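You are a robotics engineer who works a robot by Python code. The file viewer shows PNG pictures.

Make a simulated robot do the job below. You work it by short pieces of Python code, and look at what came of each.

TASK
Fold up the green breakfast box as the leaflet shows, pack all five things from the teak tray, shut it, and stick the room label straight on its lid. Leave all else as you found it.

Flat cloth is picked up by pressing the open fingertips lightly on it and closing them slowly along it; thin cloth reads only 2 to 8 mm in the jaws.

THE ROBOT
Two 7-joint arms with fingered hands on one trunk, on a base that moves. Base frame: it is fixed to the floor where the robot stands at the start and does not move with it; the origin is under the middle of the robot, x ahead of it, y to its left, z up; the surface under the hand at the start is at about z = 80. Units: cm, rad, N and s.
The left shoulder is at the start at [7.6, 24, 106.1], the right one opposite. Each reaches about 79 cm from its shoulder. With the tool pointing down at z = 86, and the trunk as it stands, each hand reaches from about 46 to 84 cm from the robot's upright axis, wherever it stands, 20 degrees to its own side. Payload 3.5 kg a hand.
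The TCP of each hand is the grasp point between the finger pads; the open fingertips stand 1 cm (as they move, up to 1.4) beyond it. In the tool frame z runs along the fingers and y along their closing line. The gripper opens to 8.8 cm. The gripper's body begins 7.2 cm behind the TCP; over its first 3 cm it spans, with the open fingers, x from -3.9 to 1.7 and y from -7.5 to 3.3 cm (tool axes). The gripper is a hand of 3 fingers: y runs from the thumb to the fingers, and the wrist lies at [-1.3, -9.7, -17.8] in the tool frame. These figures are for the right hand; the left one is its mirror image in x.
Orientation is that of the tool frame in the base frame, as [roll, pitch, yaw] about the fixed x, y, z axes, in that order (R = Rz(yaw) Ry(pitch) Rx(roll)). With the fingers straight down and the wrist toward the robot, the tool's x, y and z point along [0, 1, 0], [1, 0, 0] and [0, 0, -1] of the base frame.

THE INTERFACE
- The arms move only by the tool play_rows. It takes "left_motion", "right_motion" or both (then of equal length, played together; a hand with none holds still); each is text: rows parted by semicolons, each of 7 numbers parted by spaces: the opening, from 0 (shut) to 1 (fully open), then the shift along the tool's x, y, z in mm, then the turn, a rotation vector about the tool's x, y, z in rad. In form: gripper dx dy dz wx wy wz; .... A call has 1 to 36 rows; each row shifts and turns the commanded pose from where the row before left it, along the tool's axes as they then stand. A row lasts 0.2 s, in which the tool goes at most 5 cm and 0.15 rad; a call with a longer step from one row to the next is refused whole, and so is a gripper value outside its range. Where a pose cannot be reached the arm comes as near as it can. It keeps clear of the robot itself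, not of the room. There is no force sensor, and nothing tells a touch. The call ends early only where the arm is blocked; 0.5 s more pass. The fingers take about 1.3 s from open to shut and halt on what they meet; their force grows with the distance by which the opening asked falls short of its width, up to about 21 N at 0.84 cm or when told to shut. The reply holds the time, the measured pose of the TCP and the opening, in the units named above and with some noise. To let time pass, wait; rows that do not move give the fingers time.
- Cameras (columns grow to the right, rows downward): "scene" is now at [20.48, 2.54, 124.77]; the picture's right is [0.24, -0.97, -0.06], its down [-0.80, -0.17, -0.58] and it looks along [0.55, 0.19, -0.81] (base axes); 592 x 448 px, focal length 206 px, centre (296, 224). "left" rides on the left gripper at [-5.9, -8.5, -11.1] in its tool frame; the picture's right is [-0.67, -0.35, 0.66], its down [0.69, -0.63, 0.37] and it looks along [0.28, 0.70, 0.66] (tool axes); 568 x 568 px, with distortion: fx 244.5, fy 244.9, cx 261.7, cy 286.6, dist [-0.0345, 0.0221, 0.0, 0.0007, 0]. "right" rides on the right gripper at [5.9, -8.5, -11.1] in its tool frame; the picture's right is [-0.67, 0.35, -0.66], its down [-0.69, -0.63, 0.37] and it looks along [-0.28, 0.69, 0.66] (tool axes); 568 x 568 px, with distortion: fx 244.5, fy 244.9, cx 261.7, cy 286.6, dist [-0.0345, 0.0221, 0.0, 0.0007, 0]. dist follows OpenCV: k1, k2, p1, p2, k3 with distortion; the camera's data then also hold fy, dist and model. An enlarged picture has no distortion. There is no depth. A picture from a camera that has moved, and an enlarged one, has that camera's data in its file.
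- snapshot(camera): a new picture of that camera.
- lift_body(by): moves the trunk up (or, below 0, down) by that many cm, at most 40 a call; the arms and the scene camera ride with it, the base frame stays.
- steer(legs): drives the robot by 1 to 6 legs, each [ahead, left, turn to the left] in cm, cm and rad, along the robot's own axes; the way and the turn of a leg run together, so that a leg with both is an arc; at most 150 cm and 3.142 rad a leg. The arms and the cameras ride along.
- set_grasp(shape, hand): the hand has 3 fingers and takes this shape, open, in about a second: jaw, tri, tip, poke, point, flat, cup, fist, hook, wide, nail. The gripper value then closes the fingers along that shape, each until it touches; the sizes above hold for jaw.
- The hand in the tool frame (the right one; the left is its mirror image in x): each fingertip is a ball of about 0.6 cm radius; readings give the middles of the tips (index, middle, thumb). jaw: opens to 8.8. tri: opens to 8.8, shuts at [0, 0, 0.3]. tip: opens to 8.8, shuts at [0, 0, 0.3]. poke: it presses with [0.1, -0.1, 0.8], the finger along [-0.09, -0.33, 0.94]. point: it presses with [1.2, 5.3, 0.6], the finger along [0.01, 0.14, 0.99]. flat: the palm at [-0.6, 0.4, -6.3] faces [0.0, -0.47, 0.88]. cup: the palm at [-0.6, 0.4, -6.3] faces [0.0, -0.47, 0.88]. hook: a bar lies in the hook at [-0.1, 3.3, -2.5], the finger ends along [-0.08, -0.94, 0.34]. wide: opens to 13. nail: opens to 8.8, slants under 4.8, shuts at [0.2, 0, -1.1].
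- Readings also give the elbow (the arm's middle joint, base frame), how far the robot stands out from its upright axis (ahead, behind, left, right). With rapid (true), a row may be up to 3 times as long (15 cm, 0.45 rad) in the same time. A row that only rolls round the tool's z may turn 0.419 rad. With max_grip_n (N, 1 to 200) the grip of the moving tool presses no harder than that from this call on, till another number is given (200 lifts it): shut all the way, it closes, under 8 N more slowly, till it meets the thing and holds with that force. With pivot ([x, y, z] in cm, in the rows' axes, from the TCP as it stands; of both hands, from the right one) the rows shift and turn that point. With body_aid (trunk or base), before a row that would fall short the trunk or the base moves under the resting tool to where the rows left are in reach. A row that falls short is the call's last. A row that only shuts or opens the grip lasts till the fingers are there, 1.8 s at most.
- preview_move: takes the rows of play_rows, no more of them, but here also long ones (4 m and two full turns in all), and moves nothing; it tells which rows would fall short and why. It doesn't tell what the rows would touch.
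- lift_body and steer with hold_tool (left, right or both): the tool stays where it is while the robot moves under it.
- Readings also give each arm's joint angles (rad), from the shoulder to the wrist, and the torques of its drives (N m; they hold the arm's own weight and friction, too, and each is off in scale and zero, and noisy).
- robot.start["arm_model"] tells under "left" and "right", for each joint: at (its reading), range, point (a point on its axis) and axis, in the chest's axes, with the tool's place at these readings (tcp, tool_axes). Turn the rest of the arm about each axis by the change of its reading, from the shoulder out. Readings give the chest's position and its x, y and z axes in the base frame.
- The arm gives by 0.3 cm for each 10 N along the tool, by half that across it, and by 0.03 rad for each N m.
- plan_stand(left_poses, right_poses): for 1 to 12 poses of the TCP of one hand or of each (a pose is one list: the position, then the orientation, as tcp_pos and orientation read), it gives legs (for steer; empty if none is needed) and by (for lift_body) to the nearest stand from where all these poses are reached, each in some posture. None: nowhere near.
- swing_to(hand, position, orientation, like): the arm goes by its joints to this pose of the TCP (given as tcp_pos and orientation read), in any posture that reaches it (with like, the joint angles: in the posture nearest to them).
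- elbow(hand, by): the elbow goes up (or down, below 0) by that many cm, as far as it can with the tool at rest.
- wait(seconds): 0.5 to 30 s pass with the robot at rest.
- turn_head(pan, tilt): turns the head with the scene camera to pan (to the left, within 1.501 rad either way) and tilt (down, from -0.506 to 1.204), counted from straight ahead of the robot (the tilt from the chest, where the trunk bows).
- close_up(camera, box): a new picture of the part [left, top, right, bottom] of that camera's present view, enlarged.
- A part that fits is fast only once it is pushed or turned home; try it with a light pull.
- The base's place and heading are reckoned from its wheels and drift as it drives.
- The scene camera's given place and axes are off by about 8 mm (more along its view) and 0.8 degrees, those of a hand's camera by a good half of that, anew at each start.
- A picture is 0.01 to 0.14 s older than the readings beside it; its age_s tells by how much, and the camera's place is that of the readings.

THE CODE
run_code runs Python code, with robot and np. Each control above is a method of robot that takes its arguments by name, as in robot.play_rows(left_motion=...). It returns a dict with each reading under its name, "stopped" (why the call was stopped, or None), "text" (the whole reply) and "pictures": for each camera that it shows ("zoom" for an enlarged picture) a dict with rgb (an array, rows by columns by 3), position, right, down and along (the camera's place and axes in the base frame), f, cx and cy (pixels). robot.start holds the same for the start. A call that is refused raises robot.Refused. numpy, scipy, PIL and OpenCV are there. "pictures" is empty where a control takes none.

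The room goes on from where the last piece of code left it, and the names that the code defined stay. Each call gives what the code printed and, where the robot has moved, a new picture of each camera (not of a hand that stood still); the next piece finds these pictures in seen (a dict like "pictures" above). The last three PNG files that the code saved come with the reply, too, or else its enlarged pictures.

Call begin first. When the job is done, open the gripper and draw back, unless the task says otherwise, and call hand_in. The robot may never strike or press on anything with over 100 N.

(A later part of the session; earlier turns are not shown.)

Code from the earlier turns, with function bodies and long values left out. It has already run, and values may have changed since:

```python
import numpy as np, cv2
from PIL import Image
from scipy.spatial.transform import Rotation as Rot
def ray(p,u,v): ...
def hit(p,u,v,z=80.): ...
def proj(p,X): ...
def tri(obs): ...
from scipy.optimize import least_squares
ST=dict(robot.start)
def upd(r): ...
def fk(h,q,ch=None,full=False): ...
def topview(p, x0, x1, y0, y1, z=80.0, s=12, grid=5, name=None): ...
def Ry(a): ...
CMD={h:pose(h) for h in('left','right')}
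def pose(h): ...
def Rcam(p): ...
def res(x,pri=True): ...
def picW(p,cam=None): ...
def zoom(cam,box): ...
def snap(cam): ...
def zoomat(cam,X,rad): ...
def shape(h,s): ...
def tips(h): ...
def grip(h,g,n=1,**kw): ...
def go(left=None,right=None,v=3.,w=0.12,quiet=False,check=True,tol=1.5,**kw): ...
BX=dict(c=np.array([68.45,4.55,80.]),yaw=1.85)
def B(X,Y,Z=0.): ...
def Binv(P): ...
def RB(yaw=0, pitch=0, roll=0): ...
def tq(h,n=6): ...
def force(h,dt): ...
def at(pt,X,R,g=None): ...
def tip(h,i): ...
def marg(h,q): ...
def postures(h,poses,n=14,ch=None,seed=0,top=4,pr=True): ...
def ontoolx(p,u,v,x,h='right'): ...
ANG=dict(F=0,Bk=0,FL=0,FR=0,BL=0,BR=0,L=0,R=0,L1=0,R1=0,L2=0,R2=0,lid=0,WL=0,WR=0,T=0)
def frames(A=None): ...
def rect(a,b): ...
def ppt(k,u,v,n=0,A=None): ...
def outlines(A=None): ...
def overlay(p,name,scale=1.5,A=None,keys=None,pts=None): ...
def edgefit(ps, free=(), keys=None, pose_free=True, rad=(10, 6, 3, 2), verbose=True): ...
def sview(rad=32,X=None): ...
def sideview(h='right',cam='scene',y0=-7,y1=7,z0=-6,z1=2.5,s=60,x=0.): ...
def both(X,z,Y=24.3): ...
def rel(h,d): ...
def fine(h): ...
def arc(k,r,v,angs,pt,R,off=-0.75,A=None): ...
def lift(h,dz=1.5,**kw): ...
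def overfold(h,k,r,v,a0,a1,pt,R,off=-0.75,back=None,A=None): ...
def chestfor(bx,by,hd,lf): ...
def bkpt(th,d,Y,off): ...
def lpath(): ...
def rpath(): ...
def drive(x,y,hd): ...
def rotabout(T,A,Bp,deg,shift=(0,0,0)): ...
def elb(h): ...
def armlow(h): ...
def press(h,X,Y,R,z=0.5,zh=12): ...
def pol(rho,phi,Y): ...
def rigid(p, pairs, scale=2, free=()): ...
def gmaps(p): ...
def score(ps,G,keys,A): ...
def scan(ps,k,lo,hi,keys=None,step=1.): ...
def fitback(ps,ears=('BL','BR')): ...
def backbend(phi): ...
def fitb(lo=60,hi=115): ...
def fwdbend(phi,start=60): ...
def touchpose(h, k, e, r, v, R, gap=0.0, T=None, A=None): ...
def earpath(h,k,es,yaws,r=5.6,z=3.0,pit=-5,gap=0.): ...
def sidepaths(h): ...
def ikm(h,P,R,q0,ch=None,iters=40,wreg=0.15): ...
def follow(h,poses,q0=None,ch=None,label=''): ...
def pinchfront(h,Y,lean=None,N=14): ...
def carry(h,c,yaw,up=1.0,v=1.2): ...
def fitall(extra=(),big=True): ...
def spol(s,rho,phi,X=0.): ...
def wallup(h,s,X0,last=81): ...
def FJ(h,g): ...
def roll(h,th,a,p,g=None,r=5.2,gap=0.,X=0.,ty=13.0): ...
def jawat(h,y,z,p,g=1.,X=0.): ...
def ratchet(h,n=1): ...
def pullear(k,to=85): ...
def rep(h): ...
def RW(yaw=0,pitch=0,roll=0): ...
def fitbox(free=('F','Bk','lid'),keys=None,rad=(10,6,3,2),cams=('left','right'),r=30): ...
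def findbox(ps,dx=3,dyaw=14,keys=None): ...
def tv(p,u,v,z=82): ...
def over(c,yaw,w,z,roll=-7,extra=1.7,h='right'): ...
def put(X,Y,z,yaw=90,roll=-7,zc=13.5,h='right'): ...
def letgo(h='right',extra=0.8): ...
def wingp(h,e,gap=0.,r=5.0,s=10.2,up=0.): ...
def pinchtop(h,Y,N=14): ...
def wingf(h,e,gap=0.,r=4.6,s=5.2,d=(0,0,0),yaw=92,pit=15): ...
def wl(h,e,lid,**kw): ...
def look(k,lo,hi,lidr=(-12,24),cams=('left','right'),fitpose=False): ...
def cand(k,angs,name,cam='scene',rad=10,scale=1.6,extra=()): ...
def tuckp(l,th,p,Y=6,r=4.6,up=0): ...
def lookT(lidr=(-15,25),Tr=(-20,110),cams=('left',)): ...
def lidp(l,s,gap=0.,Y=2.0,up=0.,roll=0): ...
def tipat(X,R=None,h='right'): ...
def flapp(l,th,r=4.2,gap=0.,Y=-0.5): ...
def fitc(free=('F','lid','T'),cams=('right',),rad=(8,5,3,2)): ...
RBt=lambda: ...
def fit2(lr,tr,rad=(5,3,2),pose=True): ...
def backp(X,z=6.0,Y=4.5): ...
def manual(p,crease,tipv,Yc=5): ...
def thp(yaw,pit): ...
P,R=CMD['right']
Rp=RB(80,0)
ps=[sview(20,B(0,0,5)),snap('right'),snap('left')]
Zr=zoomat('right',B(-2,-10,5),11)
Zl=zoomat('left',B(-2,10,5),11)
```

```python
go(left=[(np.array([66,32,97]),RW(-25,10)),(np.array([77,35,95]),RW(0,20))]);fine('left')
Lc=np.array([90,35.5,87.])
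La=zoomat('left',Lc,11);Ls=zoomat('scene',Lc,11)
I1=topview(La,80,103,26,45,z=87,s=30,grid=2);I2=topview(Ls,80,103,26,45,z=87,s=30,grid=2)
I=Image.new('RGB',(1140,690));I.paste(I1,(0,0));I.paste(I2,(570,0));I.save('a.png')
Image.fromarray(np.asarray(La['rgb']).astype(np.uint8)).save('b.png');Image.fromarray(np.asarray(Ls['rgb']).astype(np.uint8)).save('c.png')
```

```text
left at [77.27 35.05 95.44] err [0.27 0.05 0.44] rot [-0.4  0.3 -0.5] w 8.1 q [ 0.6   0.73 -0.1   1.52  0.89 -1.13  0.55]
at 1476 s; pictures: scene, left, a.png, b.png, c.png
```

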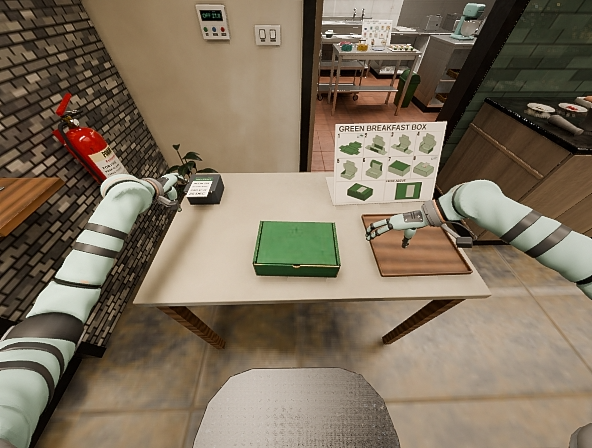

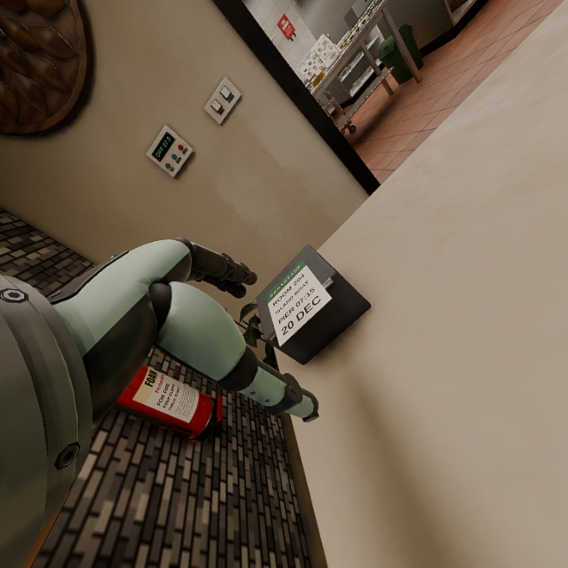

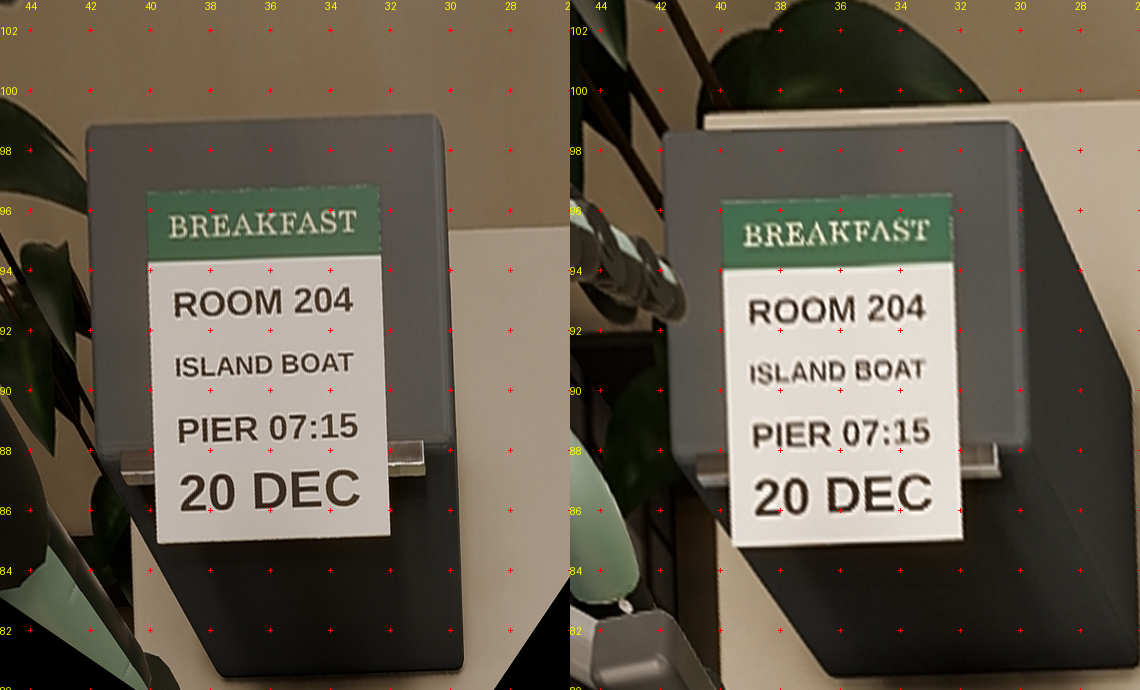

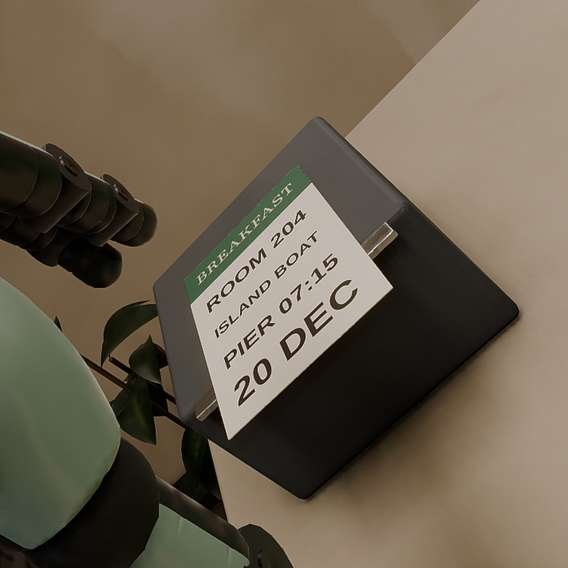

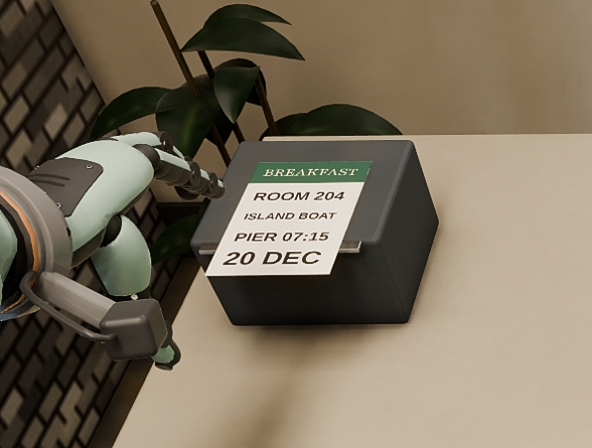

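```python
print(tri([(La,228,439),(Ls,206,276)]),tri([(La,394,287),(Ls,331,274)]),tri([(La,298,165),(Ls,373,161)]))
RL=RW(1.9,52);Lp=np.array([86.2,35.9,87.0])
def lab(d=(0,0,0),R=None,g=None): return at((0,0,0.3),Lp+np.array(d,float),RL if R is None else R,g)
Q=follow('left',[CMD['left'],lab((-7,0,2)),lab()]);print(Q[-1],fk('left',Q[-1],full=True)[2][3:].round(1))
go(left=[lab((-8,0,4),g=0.36),lab((-4.5,0,0))],v=2);fine('left')
print(tips('left'),armlow('left'))
La=zoomat('left',Lp,6);Zr=zoomat('right',np.array([74,36,85.]),18)
```

```text
(array([85.14, 39.79, 86.74]), [0.1238204471483225, 0.1238204471483155]) (array([85.38, 31.98, 86.75]), [0.05059830078212035, 0.050598300782133655]) (array([96.74, 32.37, 86.88]), [0.05731118144718833, 0.05731118144719478])
 left err 0.00 margins [1.56 0.86 2.42 0.7  2.   1.75 2.45] min|q6| 0.07 lowest arm z 90
[ 0.73  0.47 -0.15  0.73  0.23  0.22  0.19] [[38.7 32.8 98.7]
 [47.  34.9 94.5]
 [66.  36.5 90.5]
 [71.4 36.7 90.4]]
left at [81.44 36.02 87.08] err [-0.02  0.13 -0.1 ] rot [ 0.2 -0.5  0.3] w 3.23 q [ 0.5   0.45 -0.03  1.09  0.14  0.07  0.26]
[[83.26 35.32 88.54]
 [83.2  36.8  88.54]
 [80.41 35.69 85.09]] [[32.95 33.72 94.82]
 [41.86 35.42 91.7 ]
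 [61.24 36.4  90.6 ]
 [66.73 36.61 90.51]]
at 1481 s; pictures: scene, left, 1887_zoom.png, 1889_zoom.png
```

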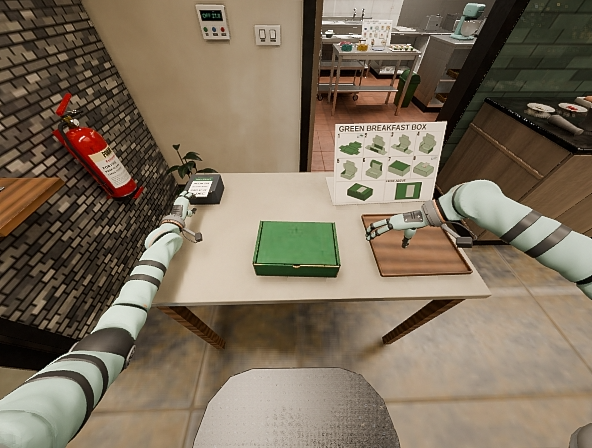

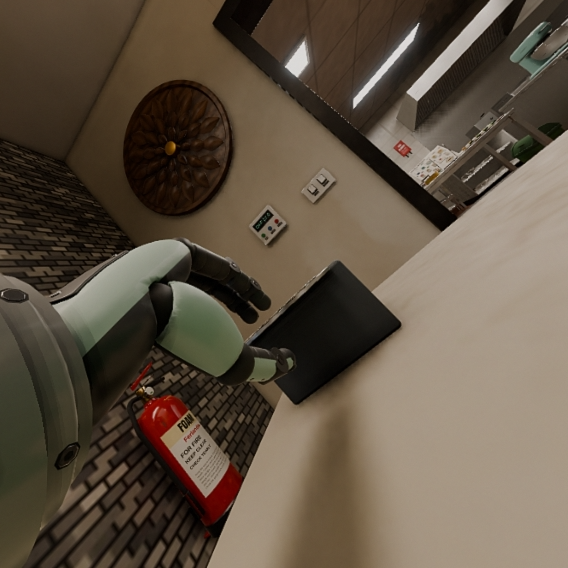

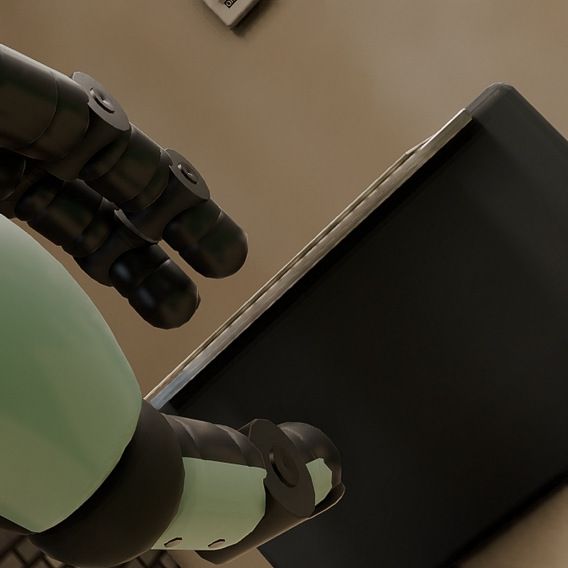

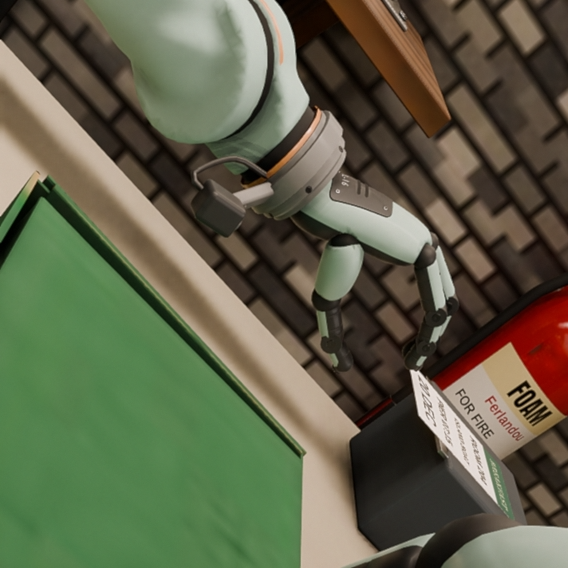

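```python
for u,v in((411,151),(300,254)):
    d=ray(La,u,v);o=La['position'];print(o+d*(85.2-o[0])/d[0])
print(proj(La,tips('left')))
Lp=np.array([86.3,35.75,86.95])
go(left=[lab((-2,0,0)),lab()],v=0.7);print(tips('left'))
La=zoomat('left',Lp,5)
grip('left',0,2,max_grip_n=5);print(ST['left_gripper_width'],tips('left'))
La=zoomat('left',Lp,5);Zr=zoomat('right',Lp,9)
```

```text
[85.2  31.86 87.16]
[85.2  34.88 87.18]
[[207.8  235.36]
 [154.71 287.57]
 [283.05 450.94]]
left at [86.21 35.63 86.99] err [ 0.15 -0.11 -0.14] rot [-0.2  0.   0.3] w 3.23 q [ 0.72  0.45 -0.1   0.74  0.12  0.21  0.25]
[[87.85 35.19 88.5 ]
 [87.79 36.67 88.5 ]
 [85.   35.56 85.05]]
1.32 [[87.35 35.11 88.04]
 [87.45 36.57 88.19]
 [86.19 35.57 86.89]]
at 1485 s; pictures: scene, left, 1894_zoom.png, 1897_zoom.png, 1899_zoom.png
```

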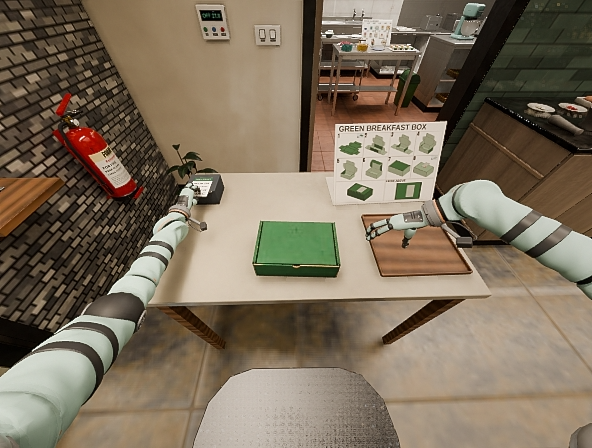

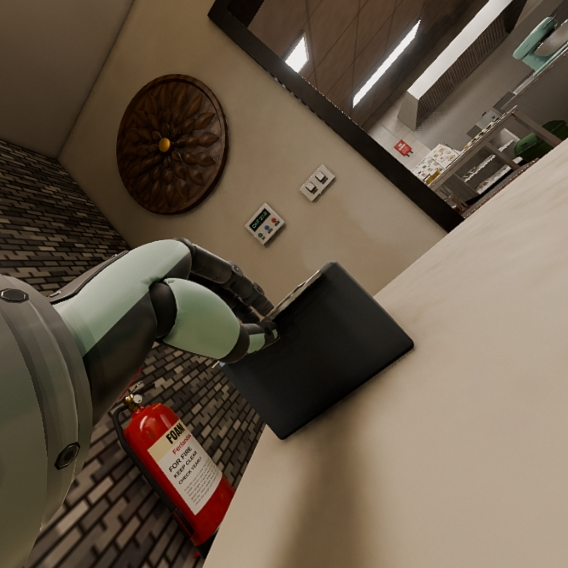

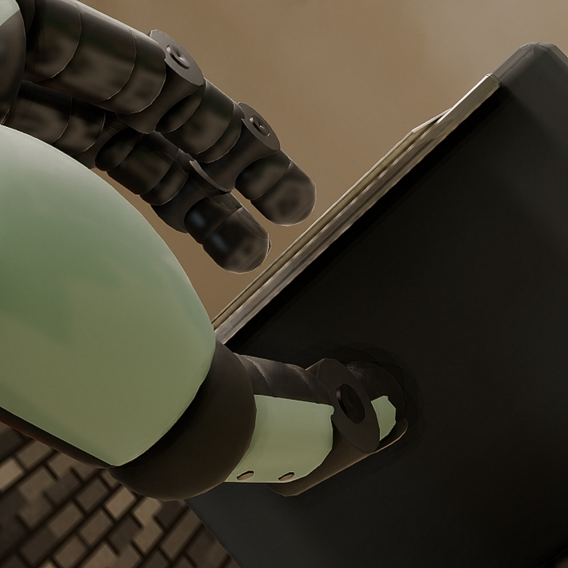

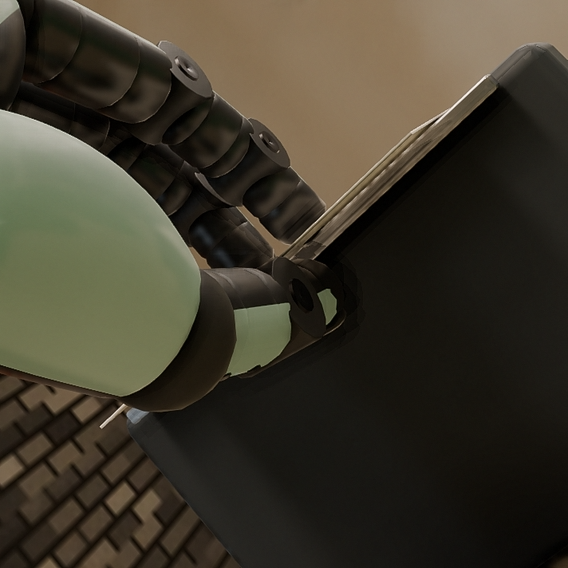

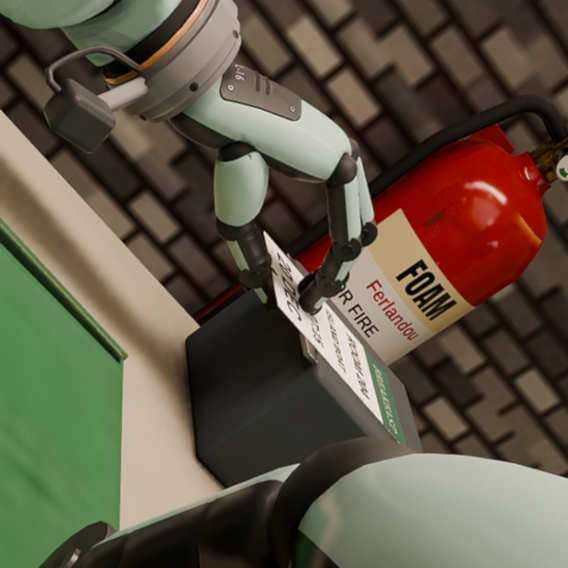

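```python
grip('left',0,1,max_grip_n=8)
go(left=[lab((0,0,0.5)),lab((-1.5,-0.05,0.65))],v=0.4);print(ST['left_gripper_width'],tips('left'))
La=zoomat('left',Lp,5);Zr=zoomat('right',Lp+[3,0,0],10);Ls=zoomat('scene',Lc,11)
```

```text
left at [84.66 35.7  87.65] err [ 0.1   0.01 -0.13] rot [-0.3  0.1  0.1] w 1.08 q [ 0.63  0.45 -0.07  0.91  0.14  0.12  0.27]
1.08 [[85.67 35.22 88.56]
 [85.78 36.67 88.62]
 [84.67 35.7  87.68]]
at 1487 s; pictures: scene, left, 1905_zoom.png, 1907_zoom.png, 1909_zoom.png
```

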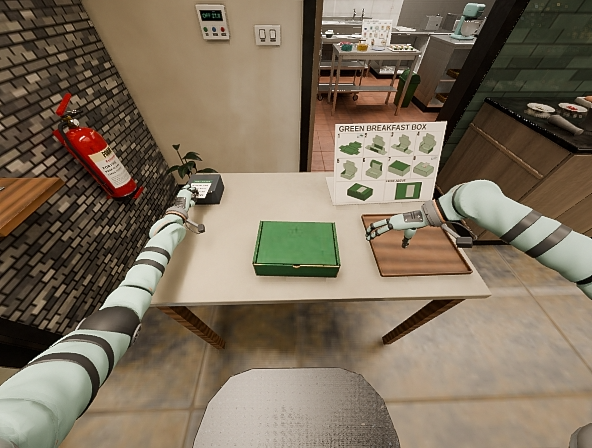

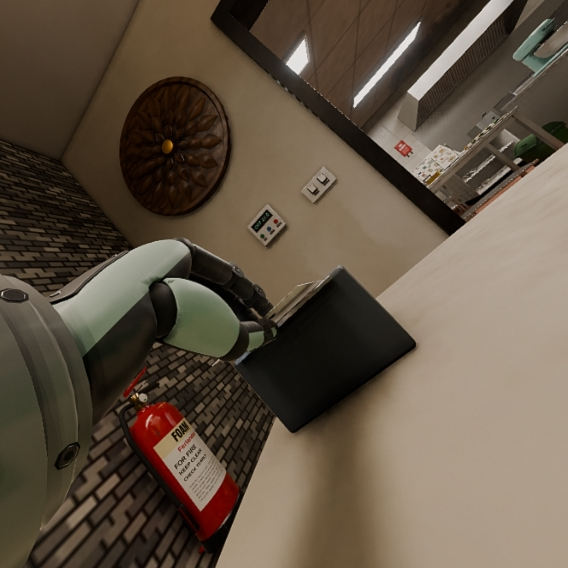

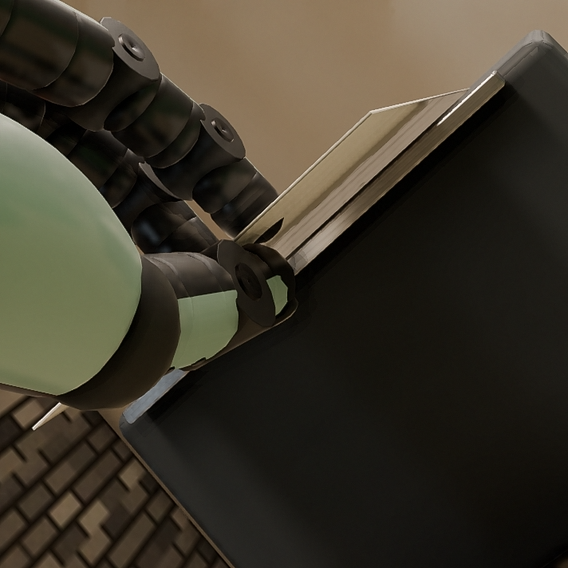

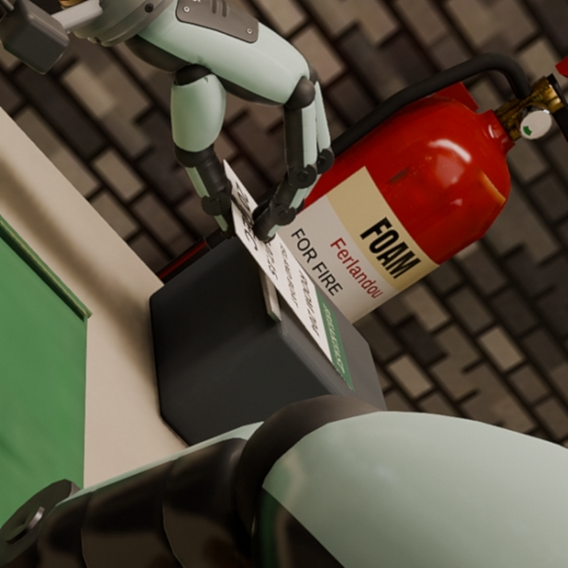

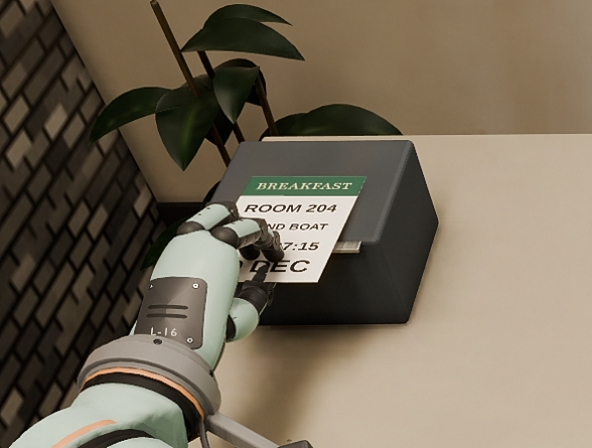

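```python
go(left=[lab((-2.0,-0.05,3.5))],v=0.6);print(ST['left_gripper_width'],tips('left'))
Zr=zoomat('right',Lp+[3,0,2],10)
go(left=[lab((-2.0,-0.05,10))],v=0.8);print(ST['left_gripper_width'],tips('left'))
Zr=zoomat('right',Lp+[2,0,7],11);La=zoomat('left',pose('left')[0]+[3,0,-2],8)
```

```text
left at [84.2  35.53 90.45] err [ 0.14 -0.16 -0.18] rot [-0.2  0.1  0.3] w 0.76 q [ 0.6   0.47 -0.05  1.06  0.18 -0.02  0.3 ]
0.76 [[85.09 35.22 91.28]
 [85.09 36.45 91.31]
 [84.24 35.58 90.47]]
left at [84.32 35.61 97.16] err [ 0.26 -0.08  0.03] rot [-0.2  0.1  0.4] w 0.76 q [ 0.6   0.54 -0.04  1.26  0.27 -0.26  0.38]
0.76 [[85.17 35.24 97.93]
 [85.2  36.48 98.  ]
 [84.41 35.61 97.32]]
at 1491 s; pictures: scene, left, 1914_zoom.png, 1918_zoom.png, 1920_zoom.png
```

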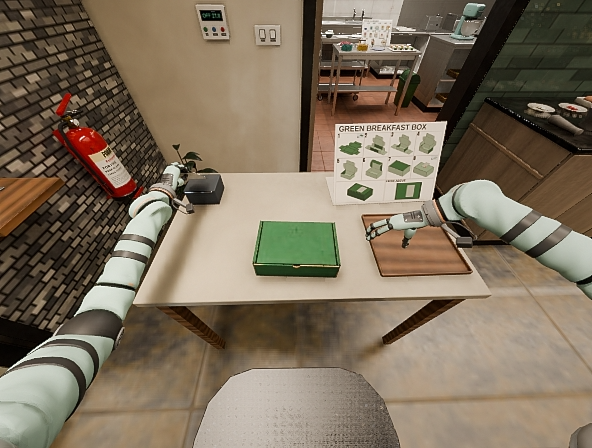

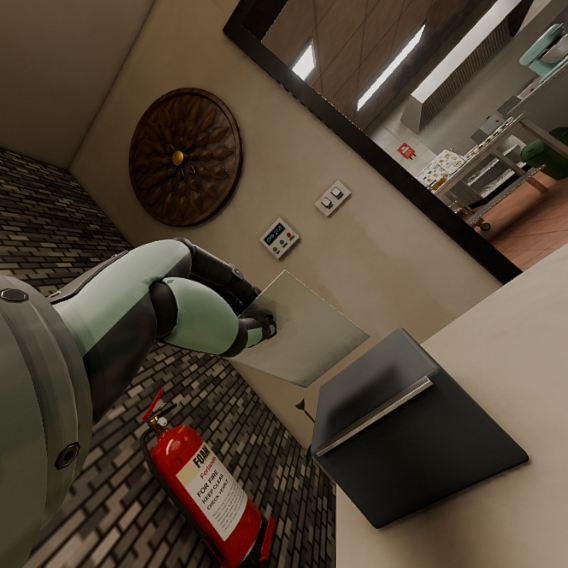

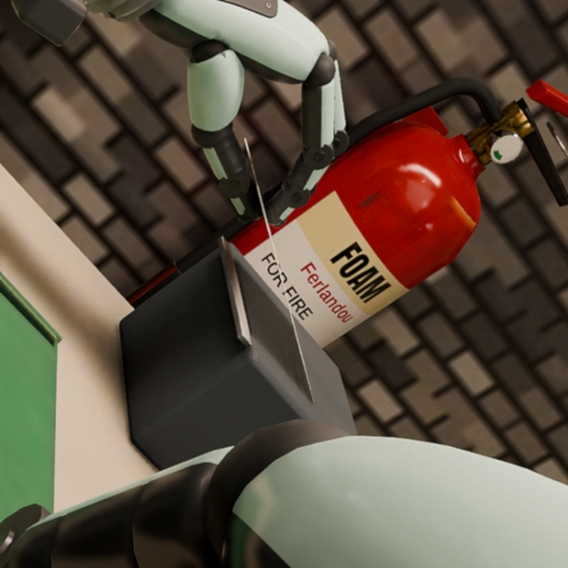

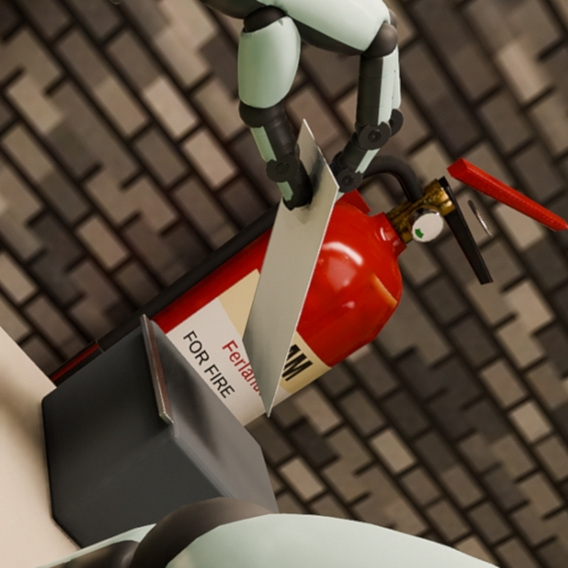

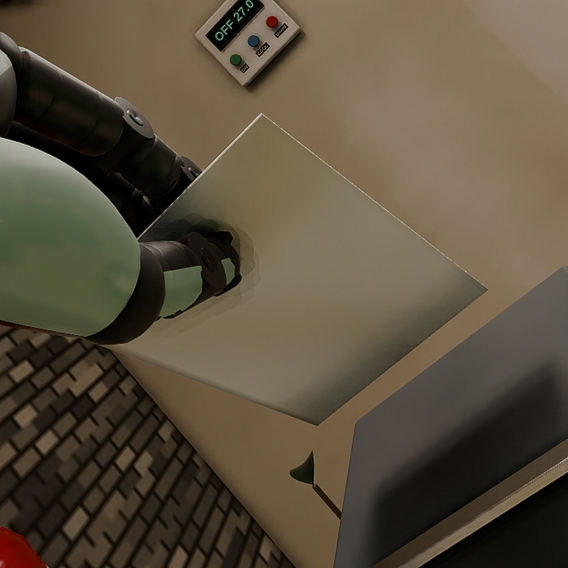

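```python
LW,LL=7.75,11.7
LC={'NL':(-LL/2,LW/2),'NR':(-LL/2,-LW/2),'FR':(LL/2,-LW/2),'FL':(LL/2,LW/2)}
def fitlab(obs,P0,R0,w=None):
    def T(x): return P0+x[:3],Rot.from_rotvec(x[3:]).as_matrix()@R0
    def f(x):
        P,R=T(x);return np.concatenate([proj(p,P+R@np.r_[LC[k],0])[0]-[u,v] for p,k,u,v in obs])
    s=least_squares(f,np.zeros(6));P,R=T(s.x)
    print('label',P.round(2),'rpy',np.degrees(Rot.from_matrix(R).as_euler('xyz')).round(1),'res',np.abs(s.fun).max().round(1));return P,R
Ph,Rh=pose('left')
obs=[(La,'NR',262,113),(La,'FR',488,290),(La,'FL',317,424)]
obr=[(Zr,'NL',304,119),(Zr,'NR',338,187),(Zr,'FR',269,414),(Zr,'FL',243,347)]
for o in(obs,obr,obs+obr):
    P,R=fitlab(o,Ph+[3.5,0,-2.7],Ry(40))
    print(' in tool',(Rh.T@(P-Ph)).round(2),(Rh.T@R).round(3).tolist(),'tips in label',((tips('left')-P)@R).round(2).tolist())
```

```text
label [87.92 36.01 94.38] rpy [-0.4 46.3  2.6] res 0.0
 in tool [0.27 0.05 4.56] [[0.006, 1.0, 0.008], [-0.142, -0.007, 0.99], [0.99, -0.007, 0.142]] tips in label [[-4.49, -0.66, 0.43], [-4.48, 0.58, 0.55], [-4.56, -0.24, -0.53]]
label [88.64 37.66 94.13] rpy [-2.  45.9  0.3] res 3.2
 in tool [1.88 0.33 5.33] [[-0.022, 1.0, 0.008], [-0.136, -0.011, 0.991], [0.99, 0.021, 0.136]] tips in label [[-5.16, -2.41, 0.06], [-5.18, -1.17, 0.18], [-5.25, -1.99, -0.9]]
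label [87.82 35.99 94.36] rpy [-0.8 45.7  2.2] res 6.2
 in tool [ 0.24 -0.04  4.5 ] [[0.002, 1.0, 0.011], [-0.131, -0.011, 0.991], [0.991, -0.003, 0.131]] tips in label [[-4.43, -0.65, 0.57], [-4.42, 0.58, 0.7], [-4.52, -0.23, -0.38]]
at 1491 s; pictures: none, as the robot has not moved
```

```python
LT=dict(X=0.2,Y=-2.1,z=7.97,off=0.25,L=10.33)
def labp(beta,p,up=0.,g=None,dyaw=0.,d=(0,0,0)):
    R=RB(dyaw,p);b=np.radians(beta)
    X=B(LT['X']+LL/2-LT['L']*np.cos(b)+d[0],LT['Y']-LT['off']+d[1],LT['z']+LT['L']*np.sin(b)+up+d[2])
    return at((0,0.0,0.1),X,R,g)
for b in[(10,-14,0),(8,-18,0),(12,-18,0),(10,-18,8),(12,-12,-6)]:
    for lf in(11,5):
        ch=chestfor(*b,lf);print(b,lf)
        start=(np.array([b[0]+58,b[1]+28,100]),RW(0,45))
        Q=follow('left',[start,labp(34,64,up=4),labp(34,64),labp(8,50),labp(8,50,d=(-4,0,0))],ch=ch);print('   ',Q[-2].round(2))
        Q=follow('right',[(np.array([b[0]+50,b[1]-22,95]),RW(75)),(B(4.8,-2.1,13),RB(88)),(B(4.8,-2.1,8.5),RB(88))],ch=ch);print('   ',Q[-1].round(2))
```

```text
(10, -14, 0) 11
 left err 0.01 margins [1.15 0.39 1.96 0.46 1.58 1.96 1.48] min|q6| 0.52 lowest arm z 88
    [ 0.1   0.16 -0.54  1.93 -0.78 -0.78  1.25]
 right err 0.80 margins [1.43 0.34 1.72 0.17 0.74 1.44 2.13] min|q6| 1.27 lowest arm z 106
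    [ 1.47 -0.06 -0.81  0.2   1.95 -1.27 -0.87]
(10, -14, 0) 5
 left err 0.00 margins [1.23 0.5  1.96 0.23 1.99 1.67 1.81] min|q6| 0.75 lowest arm z 82
    [ 0.18  0.16 -0.53  2.18 -0.53 -0.99  1.04]
 right err 0.00 margins [1.43 0.56 1.75 0.71 0.63 1.35 2.58] min|q6| 1.42 lowest arm z 104
    [ 1.47  0.16 -0.78  0.75  1.85 -1.43 -0.42]
(8, -18, 0) 11
 left err 0.01 margins [1.09 0.2  2.2  0.48 1.85 1.96 2.08] min|q6| 0.08 lowest arm z 88
    [ 0.05  0.02 -0.3   1.91 -0.61 -0.52  0.84]
 right err 3.32 margins [1.38 0.31 1.42 0.16 0.65 1.45 2.11] min|q6| 1.09 lowest arm z 107
    [ 1.52 -0.09 -1.15  0.2   2.22 -1.09 -0.89]
(8, -18, 0) 5
 left err 0.00 margins [1.21 0.51 2.13 0.23 2.13 1.67 2.01] min|q6| 0.58 lowest arm z 82
    [ 0.17  0.17 -0.38  2.17 -0.39 -0.87  0.9 ]
 right err 0.89 margins [1.21 0.34 1.7  0.17 0.63 1.36 2.27] min|q6| 1.32 lowest arm z 106
    [ 1.69 -0.07 -0.86  0.2   2.03 -1.32 -0.73]
(12, -18, 0) 11
 left err 0.01 margins [1.01 0.33 2.08 0.38 1.55 1.96 1.65] min|q6| 0.31 lowest arm z 88
    [-0.02  0.17 -0.44  2.03 -0.72 -0.65  1.11]
 right err 0.77 margins [1.41 0.27 1.69 0.17 0.74 1.48 2.19] min|q6| 1.21 lowest arm z 106
    [ 1.49 -0.13 -0.85  0.2   1.93 -1.21 -0.82]
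(12, -18, 0) 5
 left err 0.00 margins [1.07 0.51 2.08 0.13 2.09 1.67 2.02] min|q6| 0.58 lowest arm z 82
    [ 0.05  0.16 -0.43  2.28 -0.45 -0.86  0.88]
 right err 0.00 margins [1.4  0.5  1.71 0.71 0.63 1.39 2.63] min|q6| 1.37 lowest arm z 105
    [ 1.5   0.09 -0.85  0.75  1.84 -1.37 -0.37]
(10, -18, 8) 11
 left err 0.01 margins [1.21 0.32 1.98 0.52 1.58 2.   1.61] min|q6| 0.32 lowest arm z 88
    [ 0.17  0.16 -0.54  1.87 -0.67 -0.66  1.14]
 right err 0.01 margins [1.58 0.49 1.72 0.42 0.72 1.51 2.35] min|q6| 1.23 lowest arm z 106
    [ 1.37  0.09 -0.78  0.45  1.82 -1.27 -0.66]
(10, -18, 8) 5
 left err 0.00 margins [1.28 0.49 1.99 0.27 2.11 1.72 1.97] min|q6| 0.59 lowest arm z 82
    [ 0.24  0.16 -0.52  2.12 -0.4  -0.88  0.93]
 right err 0.00 margins [1.5  0.7  1.74 0.61 0.58 1.4  2.73] min|q6| 1.29 lowest arm z 104
    [ 1.4   0.29 -0.81  0.93  1.81 -1.39 -0.27]
(12, -12, -6) 11
 left err 0.00 margins [1.04 0.43 1.95 0.35 1.56 1.94 1.44] min|q6| 0.61 lowest arm z 88
    [-0.01  0.15 -0.54  2.02 -0.86 -0.85  1.3 ]
 right err 0.72 margins [1.42 0.27 1.7  0.17 0.75 1.43 2.12] min|q6| 1.29 lowest arm z 106
    [ 1.49 -0.13 -0.84  0.2   1.97 -1.29 -0.88]
(12, -12, -6) 5
 left err 0.00 margins [1.1  0.51 1.94 0.13 1.91 1.66 1.76] min|q6| 0.84 lowest arm z 82
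    [ 0.06  0.15 -0.54  2.27 -0.63 -1.03  1.09]
 right err 0.00 margins [1.41 0.49 1.72 0.72 0.65 1.34 2.56] min|q6| 1.44 lowest arm z 105
    [ 1.49  0.09 -0.83  0.75  1.89 -1.44 -0.44]
at 1491 s; pictures: none, as the robot has not moved
```

```python
go(left=[(np.array([80,33,101]),RW(0,52)),(np.array([70,25,101]),RW(-7,52))],v=1.5)
drive(10,-17,8)
ANG.update(F=86,lid=91,Bk=89)
Sz=sview(22,B(0,0,5));findbox([Sz],dx=1.6,dyaw=4,keys=['floor','F','lid'])
topview(Sz,52,77,-18,14,z=87.9,s=30,grid=2,name='a.png')
print(ST['left_gripper_width'])
```

```text
left at [ 70.04  24.91 100.92] err [ 0.04 -0.09 -0.08] rot [ 0.1 -0.1  0.1] w 0.71 q [ 0.24  0.47 -0.03  2.03  0.34 -0.65  0.49]
clock 1495.9 base [9.76, -16.91, 0.134] chest [ 10.03 -17.17 118.93] [0.1  0.01 1.  ]
found [63.81 -2.26 80.  ] -0.9365248435321929 16.37379121868471
0.71
at 1496 s; pictures: scene, right, left, a.png
```

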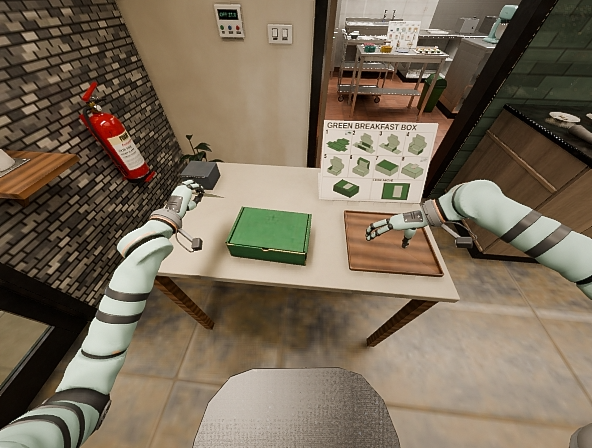

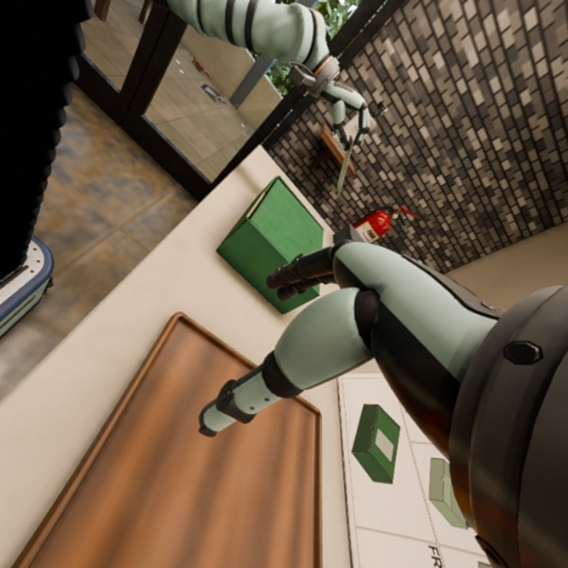

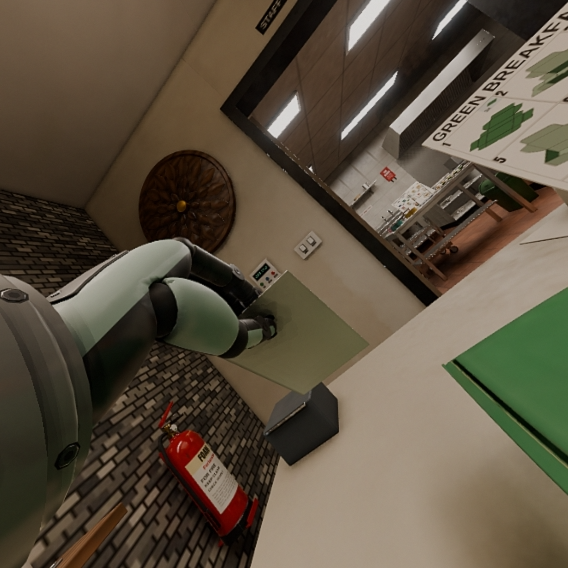

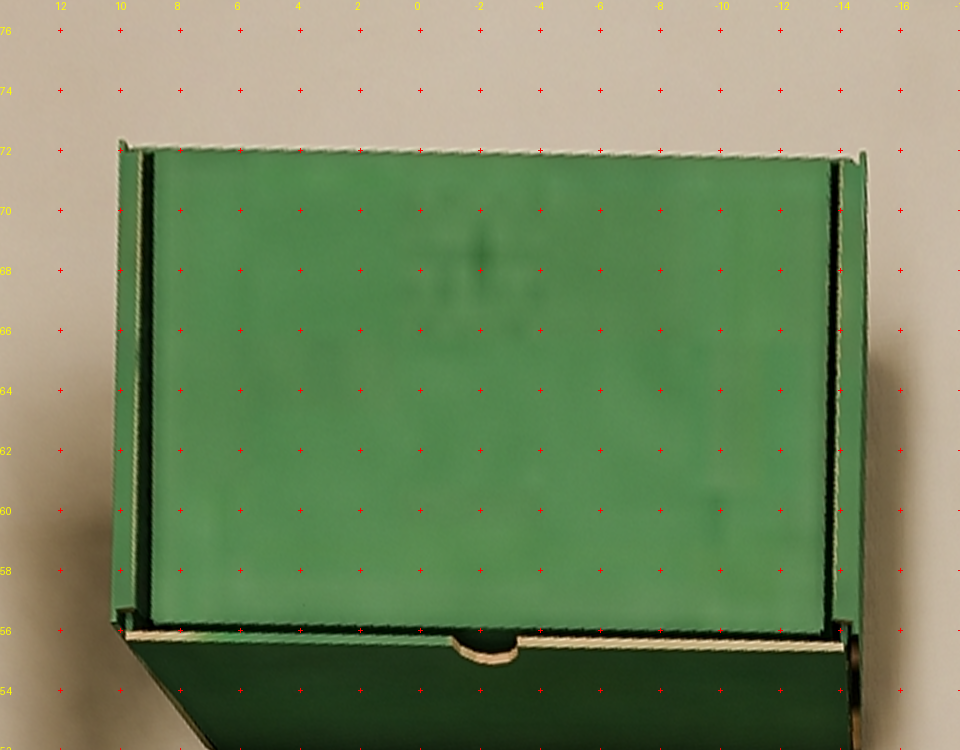

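```python
BX['c'][:2]=[63.9,-2.32];BX['yaw']=-0.7
LZ=zoom('scene',[374,176,416,207]);Image.fromarray(np.asarray(LZ['rgb']).astype(np.uint8)).save('a.png')
go(left=[(B(-3,8,21),RB(0,56)),labp(34,62,up=3.5)],right=[(B(4,-22,16),RB(75,0))],v=1.5);fine('left')
Ph,Rh=pose('left');La=zoomat('left',Ph+[3,0,-2],9);Zr=zoomat('right',B(0,-2,11),11)
Image.fromarray(np.asarray(La['rgb']).astype(np.uint8)).save('b.png');Image.fromarray(np.asarray(Zr['rgb']).astype(np.uint8)).save('c.png')
```

```text
Traceback (most recent call last):
  File "code188", line 3, in <module>
    go(left=[(B(-3,8,21),RB(0,56)),labp(34,62,up=3.5)],right=[(B(4,-22,16),RB(75,0))],v=1.5);fine('left')
    ~~^^^^^^^^^^^^^^^^^^^^^^^^^^^^^^^^^^^^^^^^^^^^^^^^^^^^^^^^^^^^^^^^^^^^^^^^^^^^^^^^^^^^^^
  File "code24", line 6, in go
    seq=build(ways,v,w);hs=list(ways);N=len(seq[hs[0]]);r=None
  File "code7", line 24, in build
    W=ways[h][i]
      ~~~~~~~^^^
IndexError: list index out of range
at 1496 s; pictures: a.png
```

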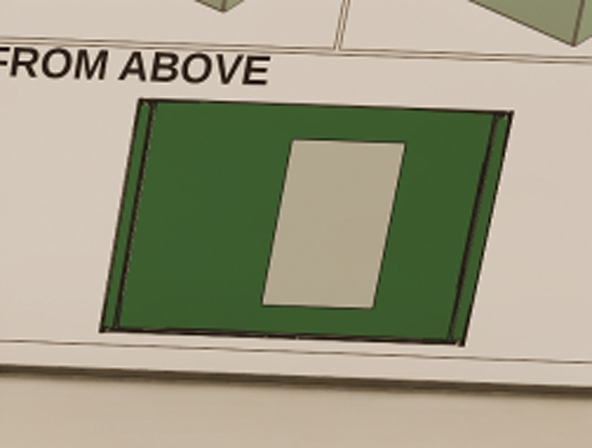

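```python
Hm=cv2.getPerspectiveTransform(np.float32([[139,98],[514,112],[464,346],[100,332]]),np.float32([[8.1,12.35],[8.1,-12.35],[-8.1,-12.35],[-8.1,12.35]]))
q=cv2.perspectiveTransform(np.float32([[[292,139],[406,143],[373,308],[262,304]]]),Hm)[0];print(q.round(2),q.mean(0))
LT['X'],LT['Y']=[float(v) for v in q.mean(0)+[0.05,0]]
go(right=[(B(4,-22,16),RB(75,0))],quiet=True)
go(left=[(B(-3,8,21),RB(0,56)),labp(34,62,up=3.5)],v=1.5);fine('left')
Ph,Rh=pose('left');La=zoomat('left',Ph+[3,0,-2],9);Zr=zoomat('right',B(0,-2,11),11)
Image.fromarray(np.asarray(La['rgb']).astype(np.uint8)).save('b.png');Image.fromarray(np.asarray(Zr['rgb']).astype(np.uint8)).save('c.png')
```

```text
[[ 5.73  1.83]
 [ 5.75 -5.71]
 [-5.67 -5.72]
 [-5.69  1.78]] [ 0.03 -1.95]
left at [61.23 -4.51 97.38] err [ 0.08 -0.02  0.09] rot [-0.2 -0.1  0.2] w 0.71 q [ 0.24  0.17 -0.56  1.95 -0.86 -0.68  1.29]
at 1502 s; pictures: scene, right, left, b.png, c.png
```

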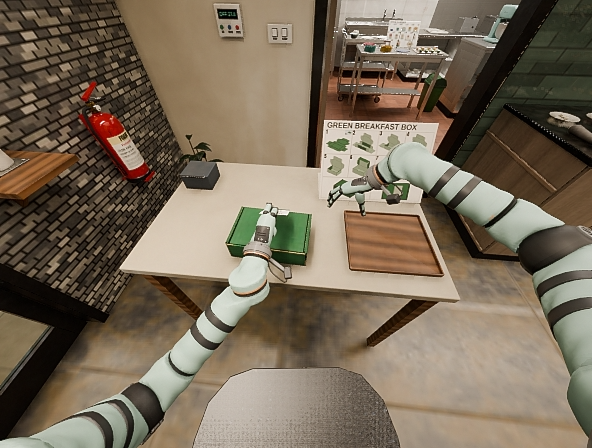

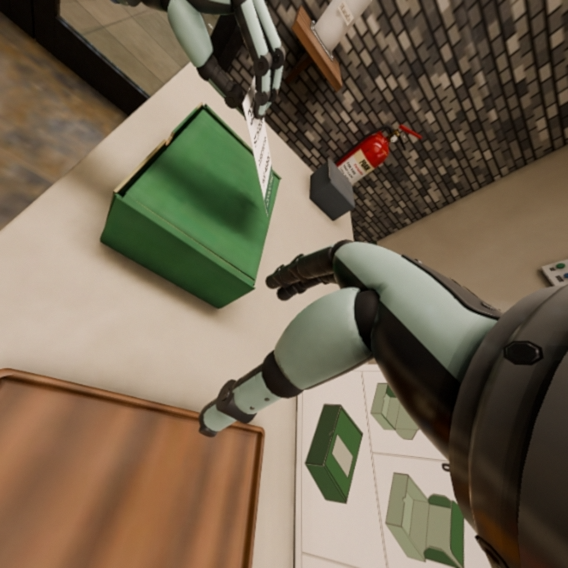

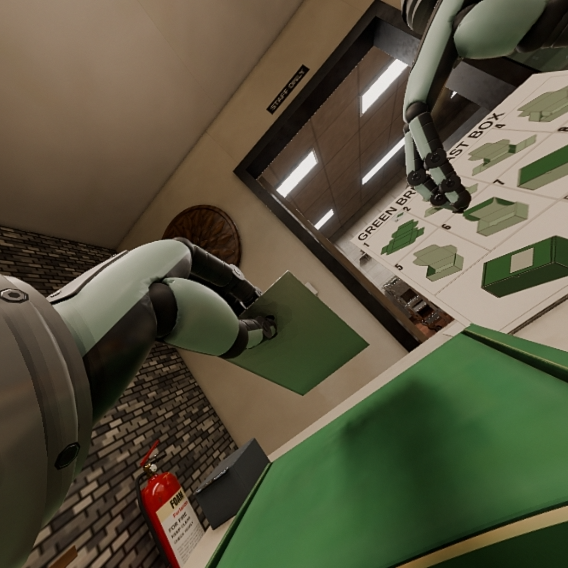

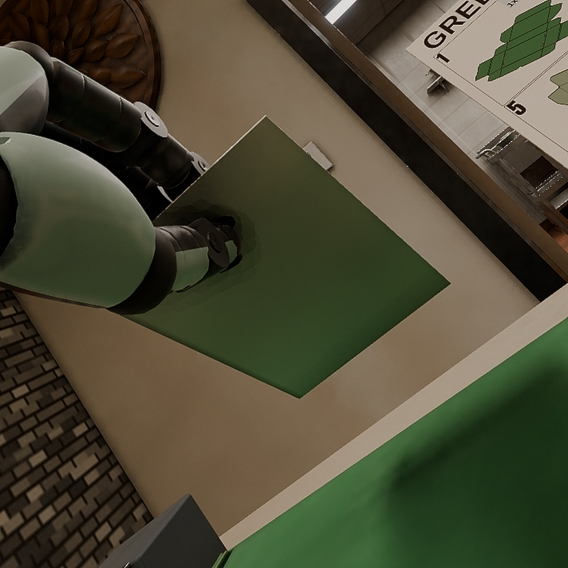

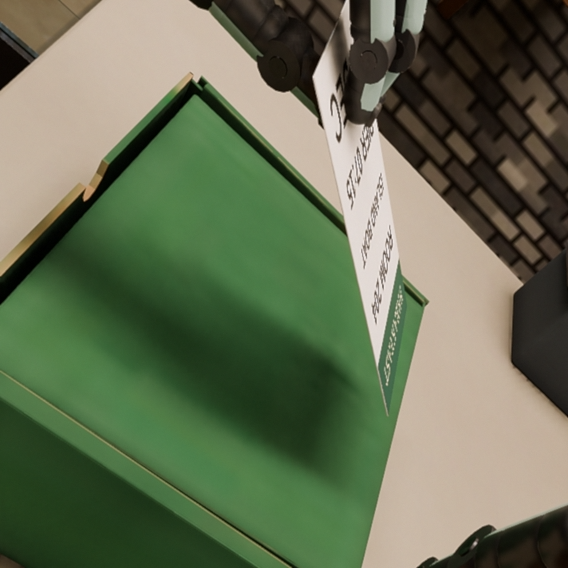

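```python
obs=[(La,'NR',266,116),(La,'FR',450,283),(La,'FL',299,398)]
obr=[(Zr,'NR',313,78),(Zr,'FR',388,415)]
for o in(obs,obs+obr):
    P,R=fitlab(o,Ph+[3.5,0,-2.7],Ry(36))
    print(' in tool',(Rh.T@(P-Ph)).round(2),'tips in label',((tips('left')-P)@R).round(2).tolist())
    print({k:Binv(P+R@np.r_[v,0]).round(2).tolist() for k,v in LC.items()})
print('lid back edge, left cam',Binv(hit(La,240,544,87.92)).round(2),Binv(hit(La,560,328,87.92)).round(2))
print('lid corners, right cam',Binv(hit(Zr,194,95,87.75)).round(2),Binv(hit(Zr,415,330,87.95)).round(2),Binv(hit(Zr,361,566,87.95)).round(2),Binv(hit(Zr,2,303,87.75)).round(2))
topview(snap('right'),52,77,-18,14,z=87.85,s=30,grid=2,name='a.png')
```

```text
label [65.13 -3.97 95.14] rpy [ 0.6 37.6  3.5] res 0.0
 in tool [ 0.48 -0.03  4.55] tips in label [[-4.56, -0.68, 0.29], [-4.45, 0.67, 0.38], [-4.62, -0.21, -0.64]]
{'NL': [-3.62, 1.9, 18.74], 'NR': [-3.11, -5.83, 18.68], 'FR': [6.13, -5.16, 11.53], 'FL': [5.62, 2.57, 11.6]}
label [64.85 -3.99 95.15] rpy [ 1.2 37.5  3.7] res 5.8
 in tool [ 0.46 -0.14  4.3 ] tips in label [[-4.32, -0.66, 0.46], [-4.22, 0.7, 0.54], [-4.39, -0.19, -0.47]]
{'NL': [-3.9, 1.86, 18.78], 'NR': [-3.41, -5.87, 18.65], 'FR': [5.84, -5.17, 11.52], 'FL': [5.36, 2.56, 11.65]}
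lid back edge, left cam [ 7.44 10.38  7.92] [ 7.15 -6.88  7.92]
lid corners, right cam [-7.07 10.75  7.75] [8.15 8.57 7.95] [ 8.31 -9.2   7.95] [-7.17 -8.74  7.75]
at 1502 s; pictures: a.png
```

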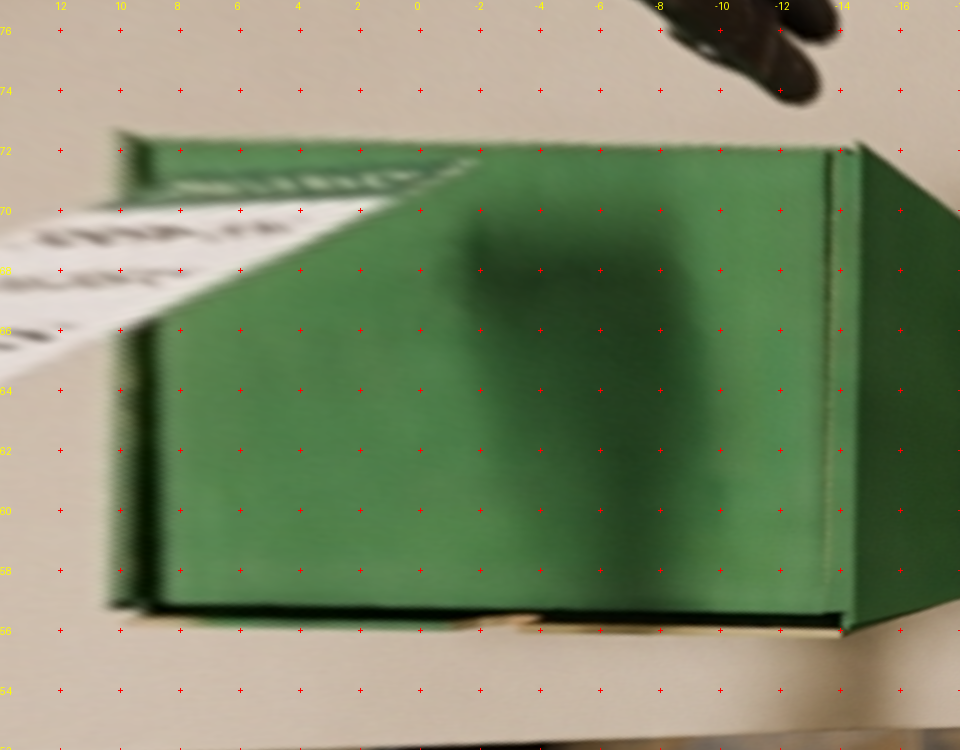

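```python
LT['X']=0.3;DY=-4.2
go(left=[labp(36,63,up=0.9,dyaw=DY)],right=[(B(5,-17,15),RB(80,-5))],v=0.8,w=0.04)
Ph,Rh=pose('left');La=zoomat('left',Ph+[3,0,-2],9);Zr=zoomat('right',B(1,-2,10),10);Zs=zoomat('scene',B(1,-2,9),13)
Image.fromarray(np.asarray(La['rgb']).astype(np.uint8)).save('a.png');Image.fromarray(np.asarray(Zr['rgb']).astype(np.uint8)).save('b.png');Image.fromarray(np.asarray(Zs['rgb']).astype(np.uint8)).save('c.png')
```

```text
left at [61.65 -4.29 94.82] err [ 0.07  0.2  -0.17] rot [ 0.2  0.1 -0.3] w 0.71 q [ 0.25  0.25 -0.58  1.87 -0.99 -0.57  1.46]
right at [ 68.7  -19.34  94.84] err [ 0.01  0.04 -0.16] rot [ 0.1 -0.1 -0. ] w 8.39 q [ 1.25  0.71 -0.96  1.26  1.96 -1.36 -0.19]
at 1504 s; pictures: scene, right, left, a.png, b.png, c.png
```

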